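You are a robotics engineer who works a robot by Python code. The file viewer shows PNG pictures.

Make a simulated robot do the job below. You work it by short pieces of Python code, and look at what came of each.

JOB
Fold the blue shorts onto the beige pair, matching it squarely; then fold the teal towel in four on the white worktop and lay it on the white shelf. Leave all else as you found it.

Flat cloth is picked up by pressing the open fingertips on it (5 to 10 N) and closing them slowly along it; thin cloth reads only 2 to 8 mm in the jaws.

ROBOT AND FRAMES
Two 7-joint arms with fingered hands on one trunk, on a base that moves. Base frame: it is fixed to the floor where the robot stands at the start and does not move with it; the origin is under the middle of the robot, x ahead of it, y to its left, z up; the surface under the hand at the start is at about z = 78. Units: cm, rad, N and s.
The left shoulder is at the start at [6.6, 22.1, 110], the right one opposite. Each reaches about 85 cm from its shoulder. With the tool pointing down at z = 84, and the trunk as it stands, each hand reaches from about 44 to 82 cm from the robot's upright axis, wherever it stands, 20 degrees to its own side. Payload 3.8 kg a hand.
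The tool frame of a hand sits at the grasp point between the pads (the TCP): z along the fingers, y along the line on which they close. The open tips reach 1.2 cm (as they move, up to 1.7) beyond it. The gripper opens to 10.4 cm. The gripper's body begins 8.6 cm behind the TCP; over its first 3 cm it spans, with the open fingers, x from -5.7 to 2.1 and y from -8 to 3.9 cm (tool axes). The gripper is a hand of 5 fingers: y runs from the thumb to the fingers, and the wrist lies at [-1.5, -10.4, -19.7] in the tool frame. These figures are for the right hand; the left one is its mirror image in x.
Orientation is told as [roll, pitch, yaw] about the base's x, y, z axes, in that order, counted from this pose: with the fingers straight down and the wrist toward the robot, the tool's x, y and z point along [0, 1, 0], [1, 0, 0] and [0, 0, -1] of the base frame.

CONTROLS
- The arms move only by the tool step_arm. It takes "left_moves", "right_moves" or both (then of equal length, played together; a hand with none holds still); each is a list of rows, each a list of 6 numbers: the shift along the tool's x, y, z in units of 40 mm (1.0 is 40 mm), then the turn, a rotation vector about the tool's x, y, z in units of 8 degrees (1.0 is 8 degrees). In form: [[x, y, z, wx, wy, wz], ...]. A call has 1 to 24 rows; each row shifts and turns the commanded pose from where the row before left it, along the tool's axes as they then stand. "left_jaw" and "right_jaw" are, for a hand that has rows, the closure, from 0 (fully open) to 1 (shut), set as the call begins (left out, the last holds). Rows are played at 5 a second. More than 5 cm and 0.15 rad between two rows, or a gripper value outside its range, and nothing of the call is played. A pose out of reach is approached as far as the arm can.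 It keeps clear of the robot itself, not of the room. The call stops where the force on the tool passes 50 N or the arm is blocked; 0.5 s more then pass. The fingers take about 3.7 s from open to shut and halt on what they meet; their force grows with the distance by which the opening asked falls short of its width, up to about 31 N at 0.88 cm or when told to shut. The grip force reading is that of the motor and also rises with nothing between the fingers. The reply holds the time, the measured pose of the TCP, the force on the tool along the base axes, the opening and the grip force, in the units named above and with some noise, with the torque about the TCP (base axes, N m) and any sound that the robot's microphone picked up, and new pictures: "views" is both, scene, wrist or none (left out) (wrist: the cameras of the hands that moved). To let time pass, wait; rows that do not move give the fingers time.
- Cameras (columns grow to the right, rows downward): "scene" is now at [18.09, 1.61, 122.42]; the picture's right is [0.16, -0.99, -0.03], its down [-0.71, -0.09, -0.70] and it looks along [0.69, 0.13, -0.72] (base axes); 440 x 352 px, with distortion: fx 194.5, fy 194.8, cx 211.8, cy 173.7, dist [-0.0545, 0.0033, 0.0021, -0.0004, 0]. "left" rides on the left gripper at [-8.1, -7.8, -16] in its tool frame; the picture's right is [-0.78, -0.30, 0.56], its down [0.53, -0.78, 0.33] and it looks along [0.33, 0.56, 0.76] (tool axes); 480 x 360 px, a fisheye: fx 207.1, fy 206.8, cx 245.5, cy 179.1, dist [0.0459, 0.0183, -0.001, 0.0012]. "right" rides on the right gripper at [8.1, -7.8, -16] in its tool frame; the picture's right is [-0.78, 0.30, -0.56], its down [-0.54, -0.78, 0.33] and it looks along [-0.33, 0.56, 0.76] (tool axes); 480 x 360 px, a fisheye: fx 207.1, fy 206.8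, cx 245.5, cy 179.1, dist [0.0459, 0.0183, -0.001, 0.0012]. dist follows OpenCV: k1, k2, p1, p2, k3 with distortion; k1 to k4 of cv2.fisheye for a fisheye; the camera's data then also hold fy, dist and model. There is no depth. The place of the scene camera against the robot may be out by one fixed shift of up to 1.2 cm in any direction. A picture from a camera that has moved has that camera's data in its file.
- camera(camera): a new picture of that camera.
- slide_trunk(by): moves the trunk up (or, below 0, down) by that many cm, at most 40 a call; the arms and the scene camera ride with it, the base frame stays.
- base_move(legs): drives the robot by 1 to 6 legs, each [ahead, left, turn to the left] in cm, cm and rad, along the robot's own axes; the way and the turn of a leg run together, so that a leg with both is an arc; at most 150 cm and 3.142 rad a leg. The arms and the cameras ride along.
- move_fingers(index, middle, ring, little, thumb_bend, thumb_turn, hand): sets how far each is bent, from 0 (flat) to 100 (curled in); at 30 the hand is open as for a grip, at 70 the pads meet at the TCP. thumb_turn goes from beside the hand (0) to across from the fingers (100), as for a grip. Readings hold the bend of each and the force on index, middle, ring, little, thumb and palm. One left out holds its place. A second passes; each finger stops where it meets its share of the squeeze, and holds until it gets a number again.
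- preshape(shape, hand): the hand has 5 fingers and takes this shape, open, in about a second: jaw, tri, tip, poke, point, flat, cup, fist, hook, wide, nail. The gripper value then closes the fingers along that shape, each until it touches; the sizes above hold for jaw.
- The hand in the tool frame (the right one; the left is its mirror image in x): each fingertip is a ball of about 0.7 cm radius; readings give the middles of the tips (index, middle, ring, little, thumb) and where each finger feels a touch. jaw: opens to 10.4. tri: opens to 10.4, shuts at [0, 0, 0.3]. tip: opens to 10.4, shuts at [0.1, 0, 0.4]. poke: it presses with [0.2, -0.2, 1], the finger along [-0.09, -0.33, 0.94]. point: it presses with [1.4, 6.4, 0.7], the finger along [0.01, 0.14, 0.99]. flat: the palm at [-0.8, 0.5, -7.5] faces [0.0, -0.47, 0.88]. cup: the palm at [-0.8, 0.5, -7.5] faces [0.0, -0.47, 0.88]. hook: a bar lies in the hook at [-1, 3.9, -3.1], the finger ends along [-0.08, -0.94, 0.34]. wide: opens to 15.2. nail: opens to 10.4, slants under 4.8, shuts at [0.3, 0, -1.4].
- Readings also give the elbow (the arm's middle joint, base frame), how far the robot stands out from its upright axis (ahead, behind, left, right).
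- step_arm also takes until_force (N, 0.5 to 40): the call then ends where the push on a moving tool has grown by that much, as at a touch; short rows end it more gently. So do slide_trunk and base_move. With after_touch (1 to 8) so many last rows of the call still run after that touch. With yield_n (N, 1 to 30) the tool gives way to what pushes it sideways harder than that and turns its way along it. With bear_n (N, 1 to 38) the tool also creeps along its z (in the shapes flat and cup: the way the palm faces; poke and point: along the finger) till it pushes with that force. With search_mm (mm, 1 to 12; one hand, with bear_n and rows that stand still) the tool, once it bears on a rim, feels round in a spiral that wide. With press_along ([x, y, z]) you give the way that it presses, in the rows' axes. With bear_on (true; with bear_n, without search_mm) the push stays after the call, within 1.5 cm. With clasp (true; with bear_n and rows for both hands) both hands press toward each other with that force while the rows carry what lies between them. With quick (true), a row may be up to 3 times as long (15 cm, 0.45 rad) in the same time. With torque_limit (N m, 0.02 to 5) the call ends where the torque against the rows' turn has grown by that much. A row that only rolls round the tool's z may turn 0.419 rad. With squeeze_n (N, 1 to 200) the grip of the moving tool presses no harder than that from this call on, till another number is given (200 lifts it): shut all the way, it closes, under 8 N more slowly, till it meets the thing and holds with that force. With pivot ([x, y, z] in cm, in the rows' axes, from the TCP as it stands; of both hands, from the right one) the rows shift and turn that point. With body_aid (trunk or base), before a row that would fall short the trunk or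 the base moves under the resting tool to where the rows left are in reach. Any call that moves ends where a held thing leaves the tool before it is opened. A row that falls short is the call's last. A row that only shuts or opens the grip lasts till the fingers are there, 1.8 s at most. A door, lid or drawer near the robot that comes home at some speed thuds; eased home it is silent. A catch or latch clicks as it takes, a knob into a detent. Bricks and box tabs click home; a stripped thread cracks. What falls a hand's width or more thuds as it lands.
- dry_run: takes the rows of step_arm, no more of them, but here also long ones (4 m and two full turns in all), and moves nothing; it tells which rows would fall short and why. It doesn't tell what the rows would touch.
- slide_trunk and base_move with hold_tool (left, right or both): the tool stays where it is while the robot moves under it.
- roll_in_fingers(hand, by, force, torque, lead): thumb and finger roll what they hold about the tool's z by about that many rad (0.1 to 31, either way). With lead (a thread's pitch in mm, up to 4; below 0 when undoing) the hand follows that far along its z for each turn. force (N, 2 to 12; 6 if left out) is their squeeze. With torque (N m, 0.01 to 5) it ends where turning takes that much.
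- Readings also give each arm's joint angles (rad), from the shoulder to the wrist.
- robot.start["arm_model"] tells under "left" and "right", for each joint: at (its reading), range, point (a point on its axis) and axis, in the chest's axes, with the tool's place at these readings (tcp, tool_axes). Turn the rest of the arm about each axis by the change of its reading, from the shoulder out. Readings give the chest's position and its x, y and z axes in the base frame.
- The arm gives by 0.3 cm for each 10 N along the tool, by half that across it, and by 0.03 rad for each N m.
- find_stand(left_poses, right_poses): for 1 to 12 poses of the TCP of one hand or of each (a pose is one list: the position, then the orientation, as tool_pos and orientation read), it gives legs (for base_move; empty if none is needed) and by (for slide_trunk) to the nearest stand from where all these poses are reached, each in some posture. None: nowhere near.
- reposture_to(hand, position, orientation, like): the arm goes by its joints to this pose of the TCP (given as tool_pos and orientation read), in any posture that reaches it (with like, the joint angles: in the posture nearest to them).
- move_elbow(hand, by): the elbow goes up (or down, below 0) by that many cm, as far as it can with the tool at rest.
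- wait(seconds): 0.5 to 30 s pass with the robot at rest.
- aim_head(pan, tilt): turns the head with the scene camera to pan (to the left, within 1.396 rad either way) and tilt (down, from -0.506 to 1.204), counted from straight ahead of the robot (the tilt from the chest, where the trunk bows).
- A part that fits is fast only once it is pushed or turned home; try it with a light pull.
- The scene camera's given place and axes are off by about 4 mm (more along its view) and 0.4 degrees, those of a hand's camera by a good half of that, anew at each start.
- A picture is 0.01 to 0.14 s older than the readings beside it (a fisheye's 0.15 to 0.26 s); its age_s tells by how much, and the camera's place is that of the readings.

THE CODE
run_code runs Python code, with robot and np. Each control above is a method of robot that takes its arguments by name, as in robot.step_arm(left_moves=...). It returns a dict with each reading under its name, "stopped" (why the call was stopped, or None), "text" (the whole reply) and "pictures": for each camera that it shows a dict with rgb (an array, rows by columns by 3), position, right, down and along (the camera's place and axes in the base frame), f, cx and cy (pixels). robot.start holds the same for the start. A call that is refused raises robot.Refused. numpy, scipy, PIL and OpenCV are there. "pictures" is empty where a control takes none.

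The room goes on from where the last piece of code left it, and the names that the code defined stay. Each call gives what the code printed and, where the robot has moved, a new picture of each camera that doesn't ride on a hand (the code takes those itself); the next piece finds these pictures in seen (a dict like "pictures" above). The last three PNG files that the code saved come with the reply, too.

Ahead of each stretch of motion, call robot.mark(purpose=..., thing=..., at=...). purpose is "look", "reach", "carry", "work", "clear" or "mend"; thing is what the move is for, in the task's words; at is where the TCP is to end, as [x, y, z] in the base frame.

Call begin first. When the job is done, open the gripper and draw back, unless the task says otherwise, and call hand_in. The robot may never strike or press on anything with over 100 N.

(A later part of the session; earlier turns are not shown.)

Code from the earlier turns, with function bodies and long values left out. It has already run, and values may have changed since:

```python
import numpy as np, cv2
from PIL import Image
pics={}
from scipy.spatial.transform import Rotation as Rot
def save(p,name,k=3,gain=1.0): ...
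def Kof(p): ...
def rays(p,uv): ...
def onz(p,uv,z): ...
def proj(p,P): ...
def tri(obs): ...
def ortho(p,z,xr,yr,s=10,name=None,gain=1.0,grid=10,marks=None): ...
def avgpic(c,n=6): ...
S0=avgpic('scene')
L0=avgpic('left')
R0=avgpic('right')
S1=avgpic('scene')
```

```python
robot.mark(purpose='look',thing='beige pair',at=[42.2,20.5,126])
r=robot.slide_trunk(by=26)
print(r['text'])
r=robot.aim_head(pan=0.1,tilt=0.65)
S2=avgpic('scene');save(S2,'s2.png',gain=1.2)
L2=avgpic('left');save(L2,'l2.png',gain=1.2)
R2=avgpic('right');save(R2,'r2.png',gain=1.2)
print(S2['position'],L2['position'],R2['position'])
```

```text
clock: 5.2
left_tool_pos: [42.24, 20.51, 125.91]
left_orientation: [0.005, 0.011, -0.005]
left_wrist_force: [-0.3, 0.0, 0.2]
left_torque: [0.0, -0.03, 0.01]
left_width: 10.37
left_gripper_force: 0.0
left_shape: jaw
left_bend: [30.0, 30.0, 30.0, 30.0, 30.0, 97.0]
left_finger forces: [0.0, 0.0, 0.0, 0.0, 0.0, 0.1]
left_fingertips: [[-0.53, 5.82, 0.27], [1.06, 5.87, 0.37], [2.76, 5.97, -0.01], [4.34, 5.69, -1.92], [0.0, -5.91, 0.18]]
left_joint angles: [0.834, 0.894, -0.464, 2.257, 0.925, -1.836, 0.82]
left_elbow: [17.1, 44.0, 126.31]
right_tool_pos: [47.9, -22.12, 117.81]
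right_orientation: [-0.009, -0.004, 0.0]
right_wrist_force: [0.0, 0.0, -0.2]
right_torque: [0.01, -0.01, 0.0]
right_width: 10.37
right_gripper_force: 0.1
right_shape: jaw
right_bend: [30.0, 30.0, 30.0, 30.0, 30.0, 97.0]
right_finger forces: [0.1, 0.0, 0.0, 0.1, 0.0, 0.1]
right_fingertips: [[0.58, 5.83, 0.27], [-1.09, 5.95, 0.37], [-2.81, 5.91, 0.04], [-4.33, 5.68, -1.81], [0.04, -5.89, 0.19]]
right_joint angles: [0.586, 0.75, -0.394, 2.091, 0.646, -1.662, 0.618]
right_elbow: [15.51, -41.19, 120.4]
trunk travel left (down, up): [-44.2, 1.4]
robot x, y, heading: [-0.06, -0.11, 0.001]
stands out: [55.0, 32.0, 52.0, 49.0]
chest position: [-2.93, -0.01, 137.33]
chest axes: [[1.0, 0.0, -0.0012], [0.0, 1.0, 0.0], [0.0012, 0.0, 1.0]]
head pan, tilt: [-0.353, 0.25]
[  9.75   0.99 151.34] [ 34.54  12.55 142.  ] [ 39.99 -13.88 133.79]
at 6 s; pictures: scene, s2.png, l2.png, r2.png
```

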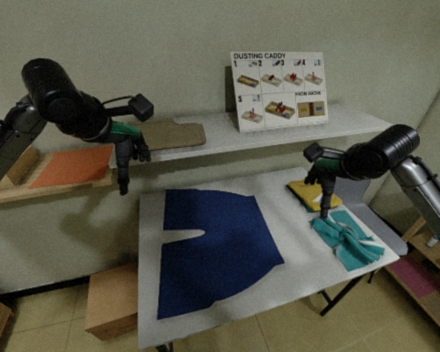

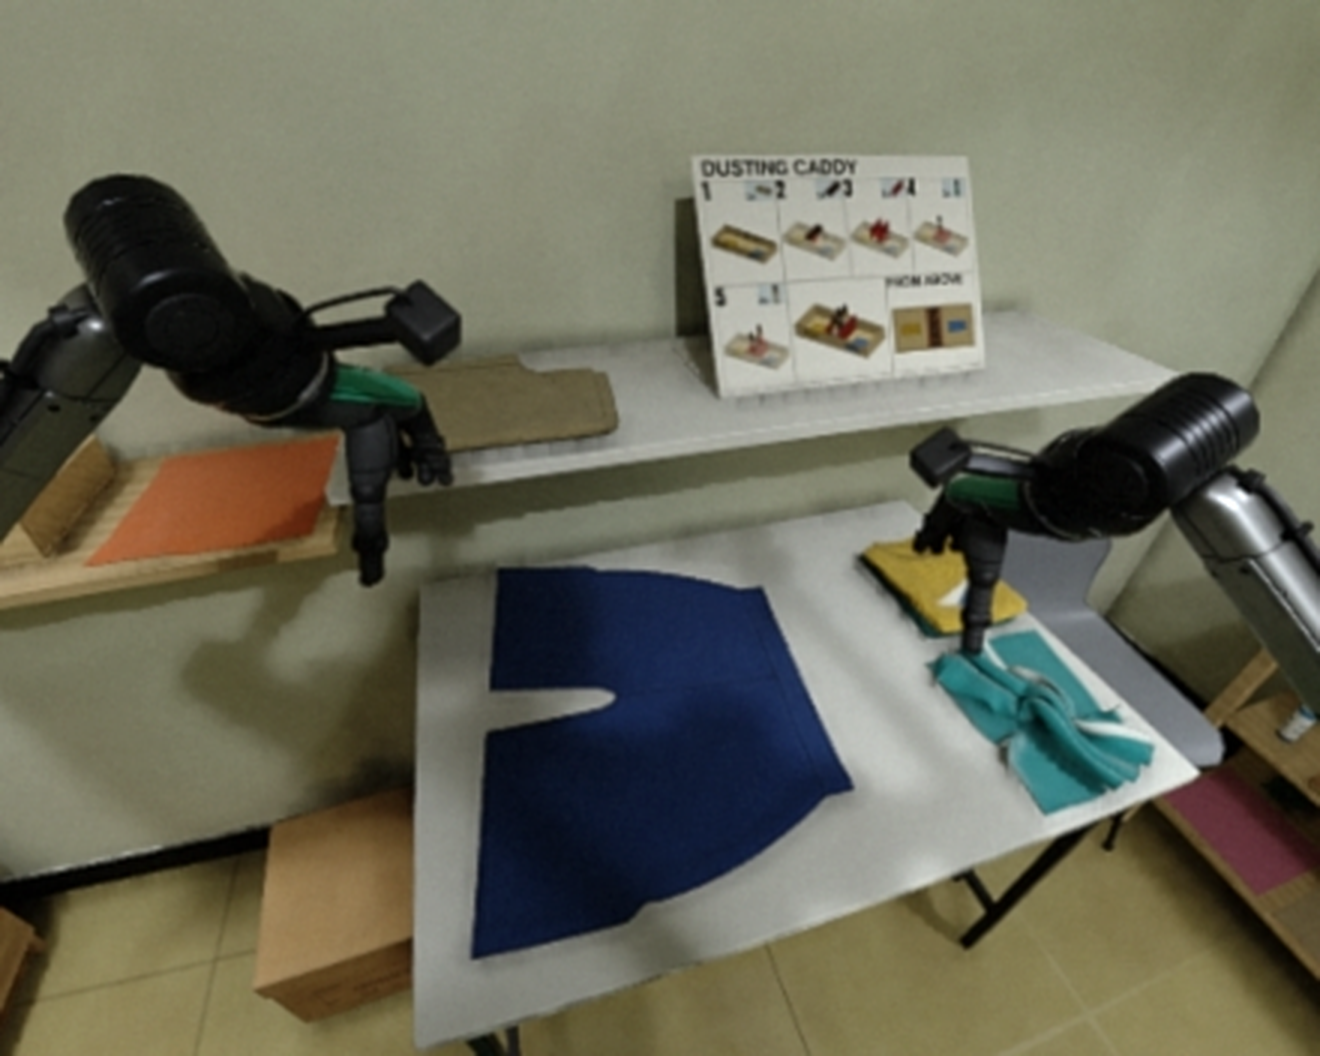

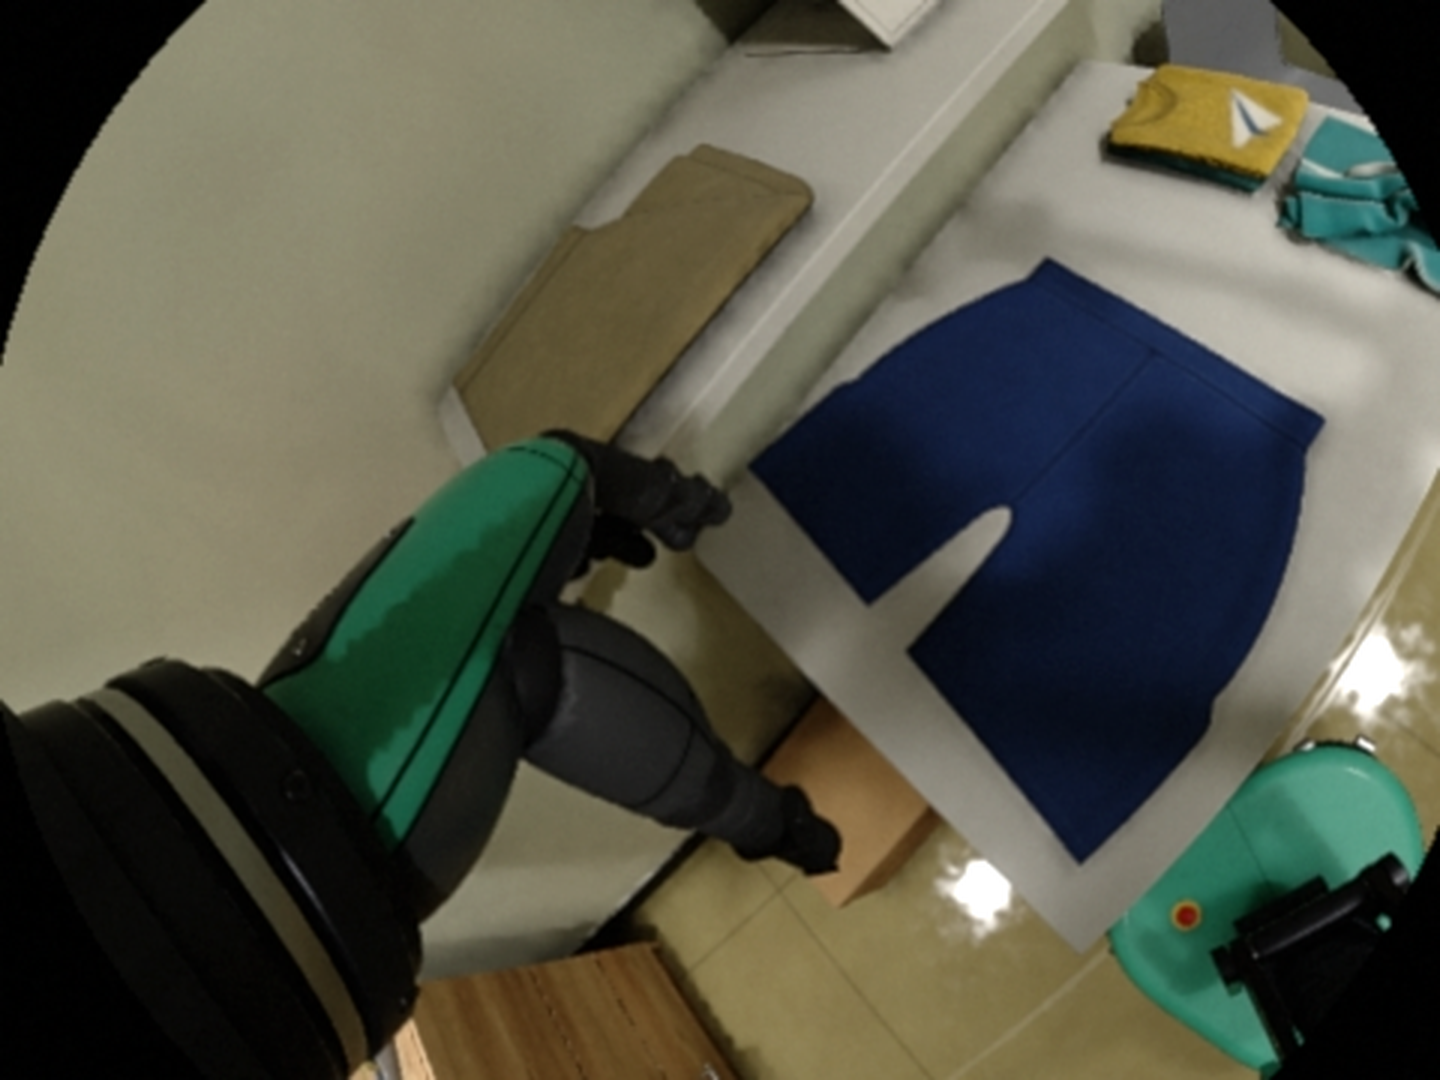

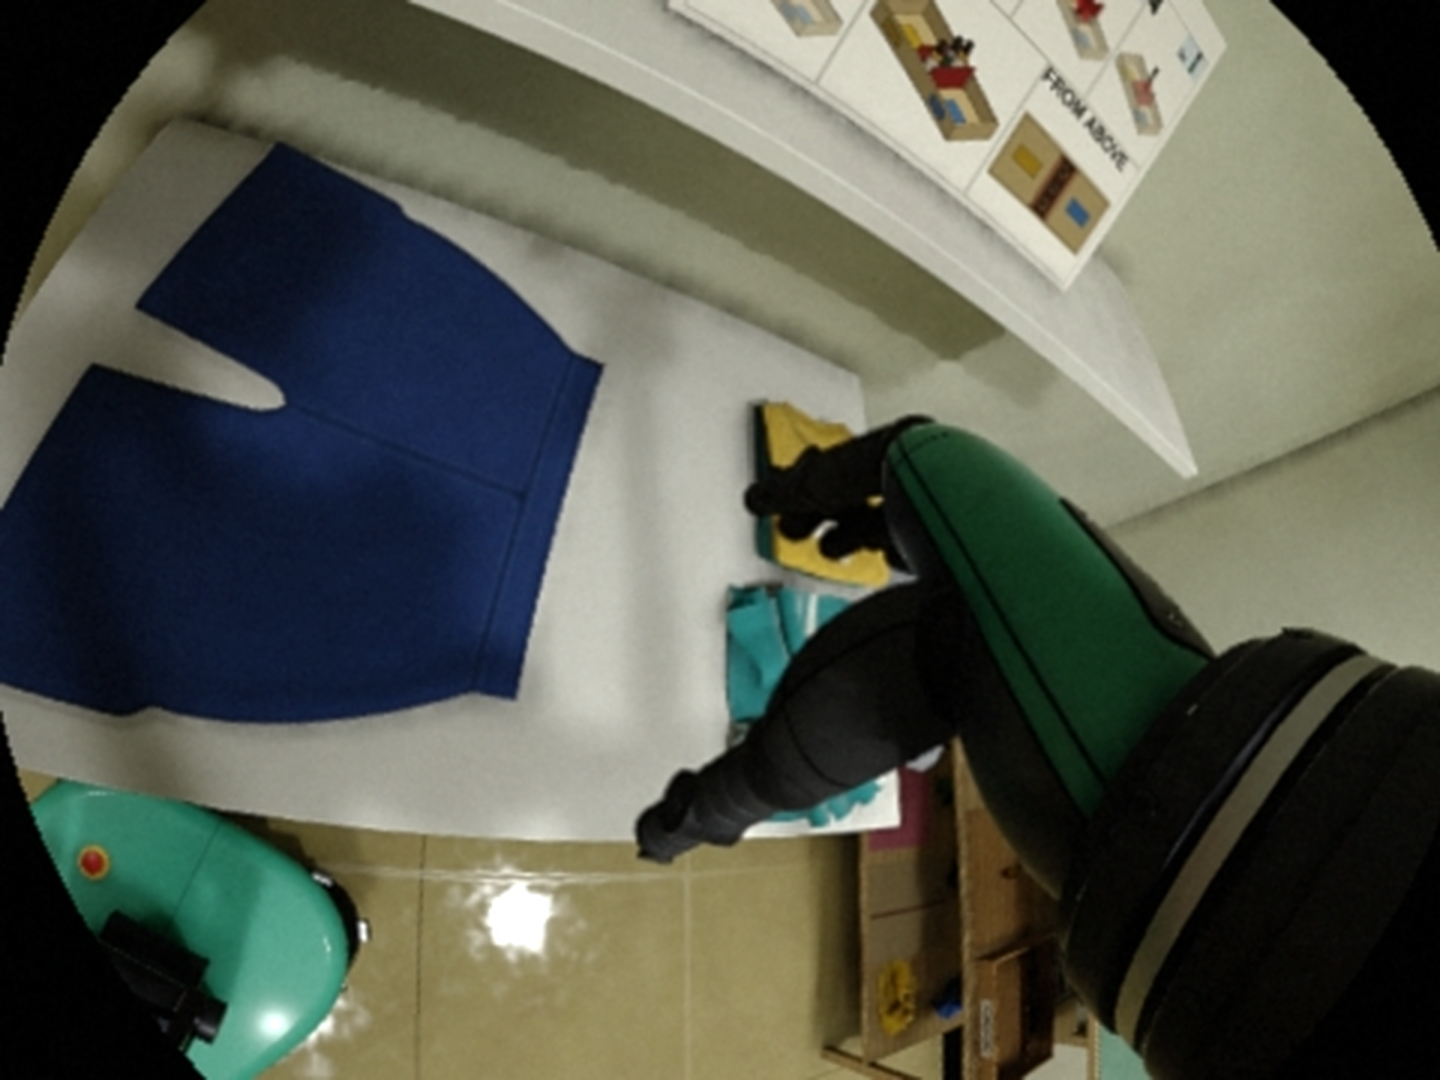

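```python
def T3(o): return tri([(p,(u/3-1/3,v/3-1/3)) for p,(u,v) in o])
print('beige crotch tip',T3([(S2,(518,356)),(L2,(572,226))]))
print('beige waist far',T3([(S2,(606,372)),(L2,(703,144))]))
print('beige waist near',T3([(S2,(617,424)),(L2,(812,194))]))
print('card BL',T3([(S2,(721,396)),(L2,(891,49)),(S1,(402,320)),(R2,(671,6))]))
print('card BR',T3([(S2,(984,367)),(S1,(705,316)),(R2,(1066,288))]))
print('card TR',T3([(S2,(966,157)),(S1,(648,110)),(R2,(1226,46))]))
print('card TL',T3([(S2,(692,157)),(S1,(331,30))]))
print('shelf R top',T3([(S1,(873,324)),(R2,(1197,470)),(R0,(1397,380))]))
print('hem near out',T3([(S0,(419,830)),(L0,(1048,932)),(S2,(472,958)),(L2,(1081,865))]))
print('hem far out',T3([(S0,(497,368)),(L0,(621,372)),(S2,(499,569)),(L2,(749,466)),(R2,(277,142))]))
print('waist far',T3([(S0,(846,389)),(L0,(997,89)),(R0,(726,209)),(S2,(763,588)),(L2,(1048,257)),(R2,(603,366))]))
print('waist near',T3([(S0,(989,627)),(R0,(644,645)),(S2,(853,789)),(L2,(1325,420)),(R2,(516,699))]))
ortho(L2,120,(45,100),(-25,50),16,'o_l2.png',1.4,grid=5)
ortho(S2,120,(45,115),(-75,50),10,'o_s2.png',1.4,grid=5)
ortho(S2,79,(40,100),(-75,-25),16,'o_s2t.png',1.2,grid=5)
```

```text
beige crotch tip (array([ 83.  ,  24.33, 122.57]), [0.36, 0.36])
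beige waist far (array([ 81.83,  12.28, 121.04]), [0.16, 0.16])
beige waist near (array([ 67.99,   9.14, 120.45]), [0.13, 0.13])
card BL (array([ 80.11,  -3.16, 119.18]), [0.35, 0.46, 0.58, 0.83])
card BR (array([ 96.02, -42.37, 119.25]), [0.64, 0.66, 1.29])
card TR (array([106.87, -35.77, 145.01]), [0.3, 0.57, 0.76])
card TL (array([ 93.85,   2.4 , 144.78]), [0.14, 0.14])
shelf R top (array([ 98.03, -73.79, 119.55]), [1.1, 0.81, 0.3])
hem near out (array([27.93, 20.28, 78.46]), [0.14, 0.08, 0.16, 0.06])
hem far out (array([90.44, 35.31, 77.36]), [0.46, 0.37, 0.67, 0.34, 0.47])
waist far (array([ 88.73, -14.56,  78.92]), [0.55, 0.45, 0.84, 0.91, 0.26, 1.04])
waist near (array([ 52.1 , -24.23,  77.48]), [0.18, 0.72, 0.73, 0.8, 0.52])
at 6 s; pictures: o_l2.png, o_s2.png, o_s2t.png
```

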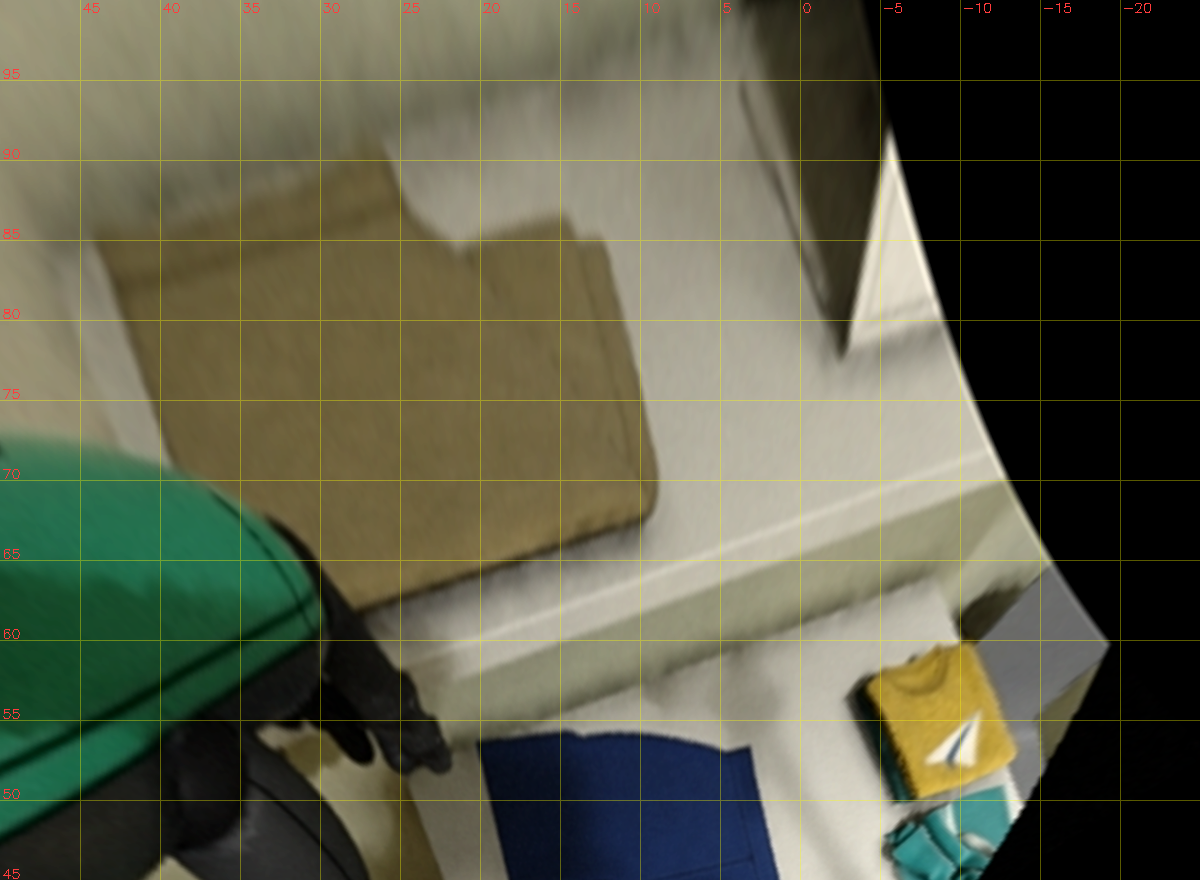

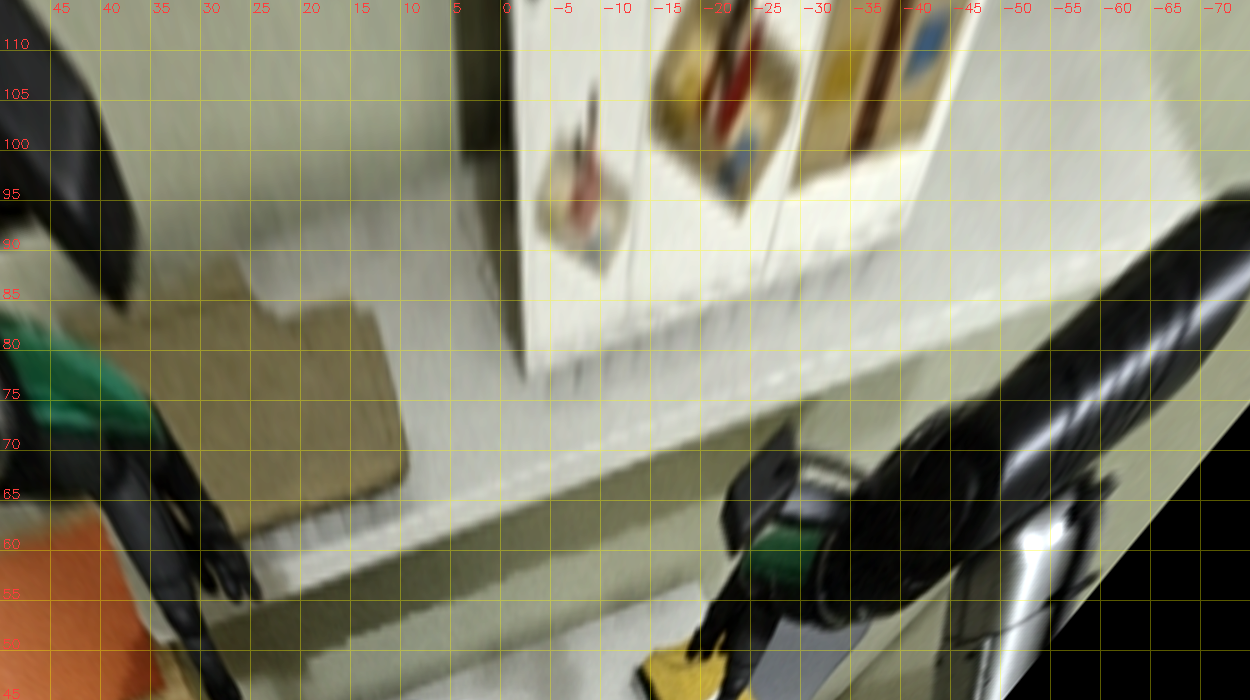

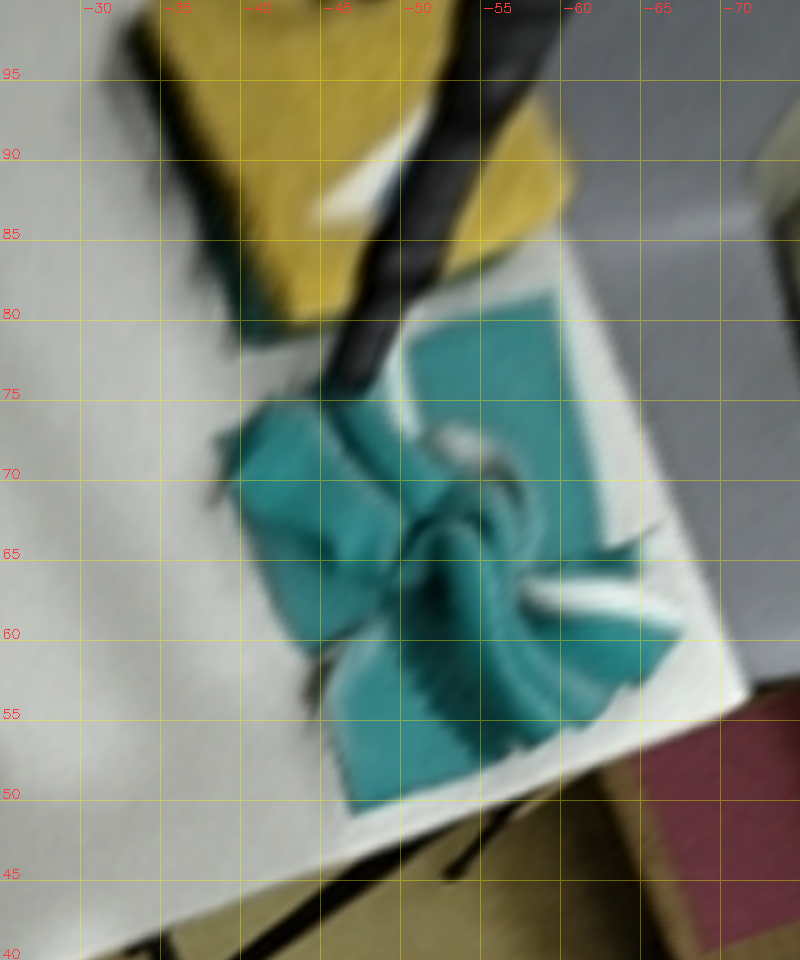

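```python
def avgf(c,n=20):
    ps=[robot.camera(camera=c)['pictures'][c] for _ in range(n)]
    p=dict(ps[-1]); p['rgb']=np.mean([q['rgb'].astype(np.float32) for q in ps],0).astype(np.float32)
    return p
def crop(p,box,k,name,lo=None,hi=None):
    a=p['rgb'][box[1]:box[3],box[0]:box[2]].astype(np.float32)
    lo=np.percentile(a,1) if lo is None else lo; hi=np.percentile(a,99) if hi is None else hi
    a=cv2.resize(a,None,fx=k,fy=k,interpolation=cv2.INTER_CUBIC)
    Image.fromarray(np.clip((a-lo)/(hi-lo)*255,0,255).astype(np.uint8)).save(name)
L2=avgf('left',24);S2=avgf('scene',24)
crop(L2,(140,35,285,160),9,'c1.png',30,130)
crop(S2,(115,105,220,165),12,'c2.png',30,130)
crop(S0,(50,0,230,40),8,'c3.png',0,150)
```

```text
at 6 s; pictures: c1.png, c2.png, c3.png
```

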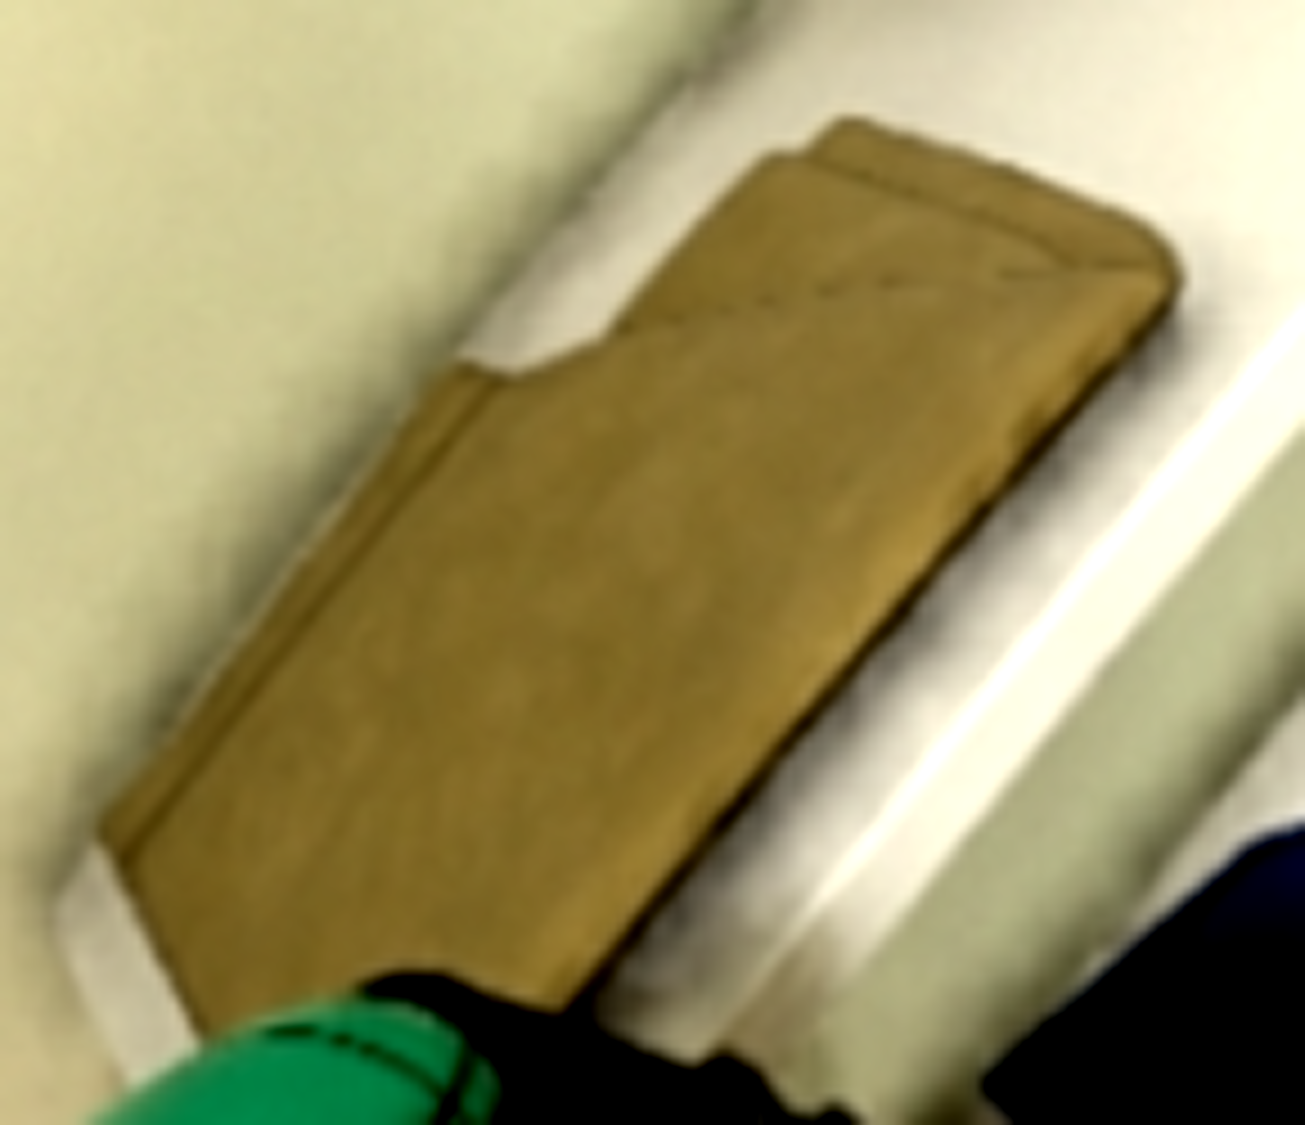

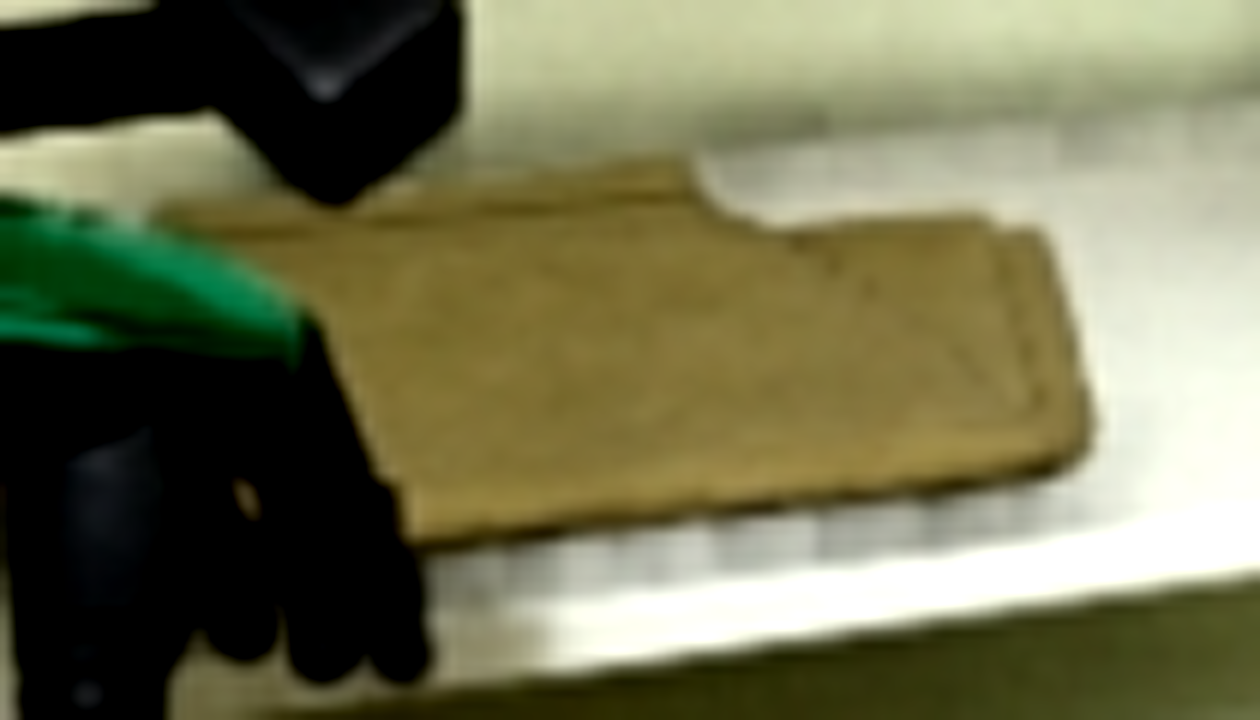

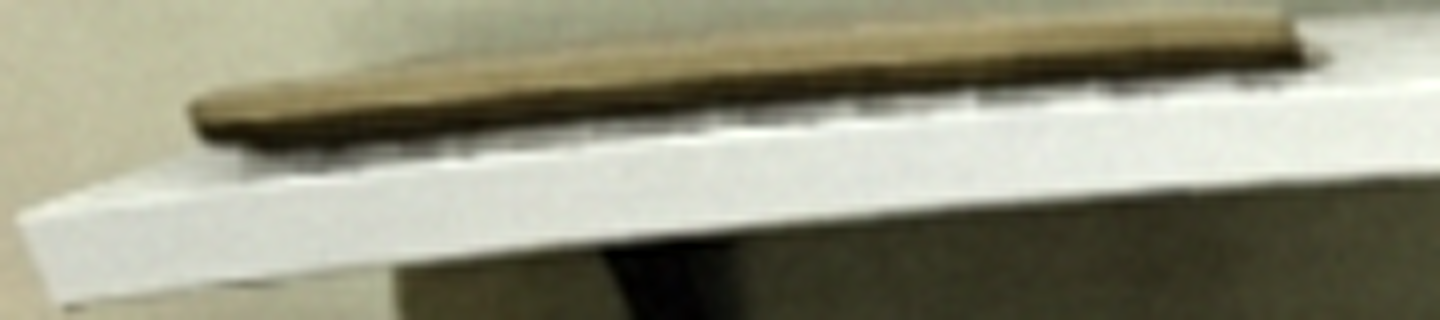

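```python
TH=np.radians(20.7); O=np.array([20.2,23.6]); U=np.array([np.cos(TH),np.sin(TH)]); V=np.array([-np.sin(TH),np.cos(TH)])
def t2b(u,v,z=None):
    p=O+u*U+v*V
    return p if z is None else np.array([p[0],p[1],z])
def b2t(P):
    P=np.array(P,float); d=P[...,:2]-O
    out=np.stack([d@U,d@V],-1)
    return out if P.shape[-1]==2 else np.concatenate([out,P[...,2:3]],-1)
def tcam(p):
    q=dict(p); M=np.array([[U[0],U[1],0],[V[0],V[1],0],[0,0,1]])
    q['position']=b2t(p['position'])
    for k in ['right','down','along']: q[k]=M@p[k]
    return q
R2=avgf('right',10)
a=ortho(tcam(L2),0,(-70,80),(-100,90),4,'f1.png',1.4)
a=ortho(tcam(R2),0,(-70,80),(-190,20),4,'f2.png',1.4)
a=ortho(tcam(S2),0,(-30,80),(-190,90),4,'f3.png',1.4)
print('left foot',b2t(onz(S0,[(548/3,995/3)],0)),'right foot',b2t(onz(S0,[(1050/3,850/3)],0)),b2t(onz(S2,[(965/3,945/3)],0)))
print('estop',T3([(L0,(1202,960)),(L2,(1186,915)),(R2,(93,861))]))
print('link L',T3([(L0,(1225,945)),(L2,(1235,962))]),'link R',T3([(L0,(1425,820)),(L2,(1390,875)),(R2,(212,1018)),(R0,(210,1010))]))
```

```text
left foot [[ 3.13 -3.55  0.  ]] right foot [[  4.24 -99.68   0.  ]] [[   4.19 -100.03    0.  ]]
estop (array([ 5.53, 14.66, 18.23]), [0.66, 0.32, 0.98])
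link L (array([117.39,  16.75, 393.66]), [0.04, 0.04]) link R (array([  8.69, -12.27,  44.19]), [4.89, 5.98, 4.65, 5.72])
at 6 s; pictures: f1.png, f2.png, f3.png
```

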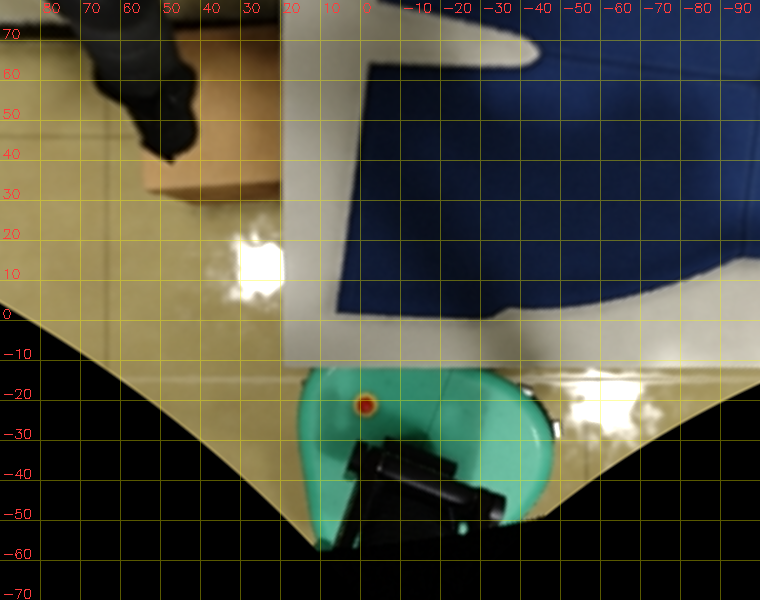

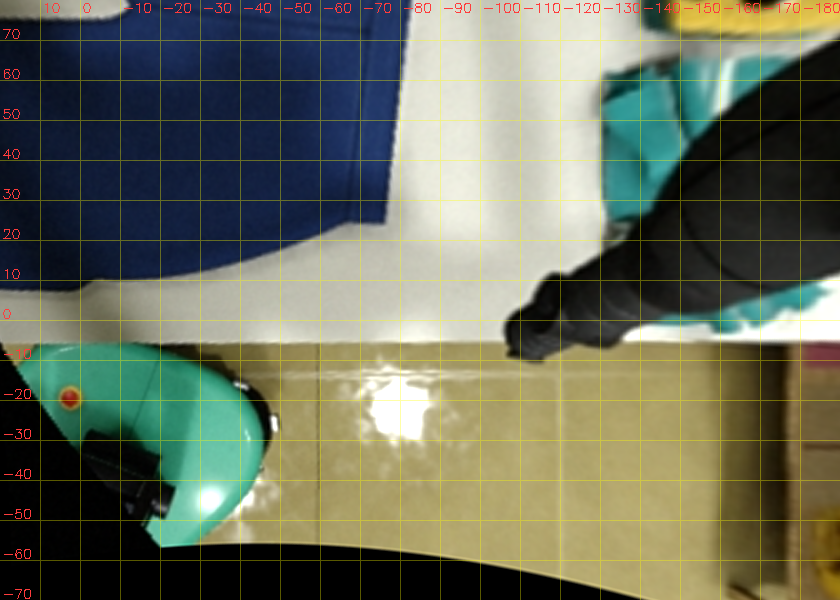

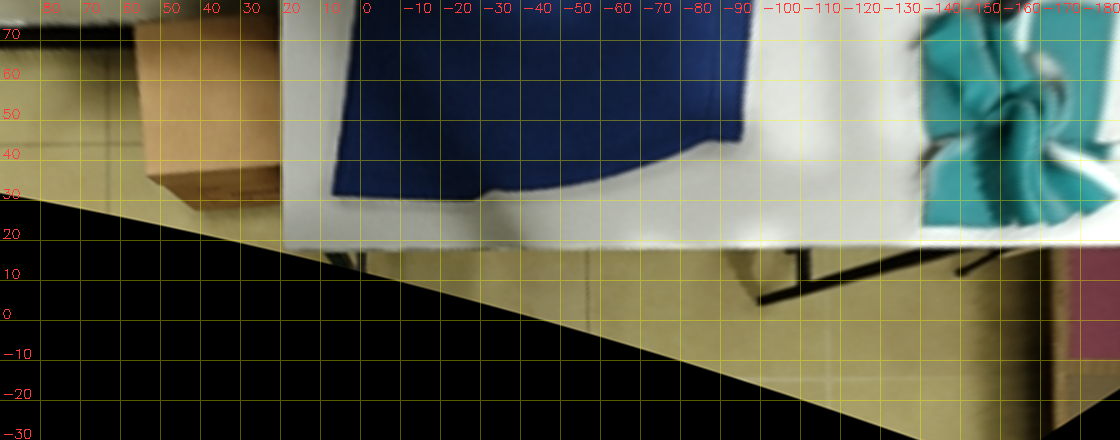

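```python
def T3t(o):
    X,e=T3(o); return b2t(X),e
print('bracket L bottom',T3t([(S0,(421,187)),(L0,(408,274))]))
print('bracket R bottom',T3t([(S0,(1124,137)),(R0,(1152,204)),(S1,(683,385))]))
print('bracket R strut top',T3t([(S0,(1248,62)),(R0,(1290,224)),(S1,(728,345))]))
print('table far left',T3t([(S2,(420,586)),(R2,(170,121))]))
print('table far right',T3t([(S2,(905,500)),(R2,(858,376)),(L2,(1080,60)),(S0,(1025,305)),(S1,(650,512))]))
print('table near right',T3t([(S2,(1198,773)),(R2,(899,826)),(S1,(962,735))]))
crop(L0,(60,45,160,115),12,'c1.png',0,90)
crop(S0,(100,15,170,80),12,'c2.png',0,90)
AM=robot.start['arm_model']
def fk(side,q,chest=None):
    m=AM[side]; pts=np.array(m['point']); ax=np.array(m['axis']); ax=ax/np.linalg.norm(ax,axis=1,keepdims=True)
    R=np.eye(3); t=np.zeros(3); P=[];A=[]
    for i in range(7):
        P.append(R@pts[i]+t); A.append(R@ax[i])
        Ri=Rot.from_rotvec(ax[i]*(q[i]-m['at'][i])).as_matrix()
        t=R@(pts[i]-Ri@pts[i])+t; R=R@Ri
    tcp=R@np.array(m['tcp'])+t; TR=R@np.array(m['tool_axes']).T
    P=np.array(P);A=np.array(A)
    if chest is not None:
        c,C=chest; P=P@C.T+c; A=A@C.T; tcp=C@tcp+c; TR=C@TR
    return tcp,TR,P,A
def chest(r): return np.array(r['chest position']),np.array(r['chest axes']).T
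st=r
im=cv2.resize(np.clip(S2['rgb']*1.6,0,255).astype(np.uint8),None,fx=3,fy=3,interpolation=cv2.INTER_CUBIC)
for side in ['left','right']:
    tcp,TR,P,A=fk(side,st[side+'_joint angles'],chest(st)); print(side,tcp,P[5],A[5],P[6])
    for L in [-5,0,5,10,15]:
        uv=proj(S2,P[5]+A[5]*L)[0]*3+1; cv2.circle(im,tuple(int(x) for x in uv),4,(255,0,0),-1); cv2.putText(im,str(L),tuple(int(x) for x in uv),0,0.6,(255,255,0),1)
    for L in [-15,-10]:
        uv=proj(S2,P[5]+A[5]*L)[0]*3+1; cv2.circle(im,tuple(int(x) for x in uv),4,(255,0,0),-1); cv2.putText(im,str(L),tuple(int(x) for x in uv),0,0.6,(255,255,0),1)
Image.fromarray(im).save('c3.png')
```

```text
bracket L bottom (array([ 53.65, -11.44, 106.71]), [0.09, 0.09])
bracket R bottom (array([  62.49, -100.54,  104.81]), [0.42, 0.36, 0.09])
bracket R strut top (array([ 44.19, -91.34, 115.19]), [0.55, 1.15, 0.94])
table far left (array([72.22,  1.95, 73.82]), [0.09, 0.09])
table far right (array([  70.44, -103.99,   76.76]), [0.5, 1.61, 0.73, 0.25, 1.19])
table near right (array([   2.29, -112.9 ,   66.94]), [1.95, 4.09, 5.64])
left [ 42.19  20.53 126.01] [ 31.96  21.99 145.85] [-0.59 -0.68 -0.44] [ 35.22  22.   141.43]
right [ 47.84 -22.11 117.96] [ 37.33 -23.45 137.65] [ 0.46 -0.81  0.36] [ 40.65 -23.48 133.27]
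at 6 s; pictures: c1.png, c2.png, c3.png
```

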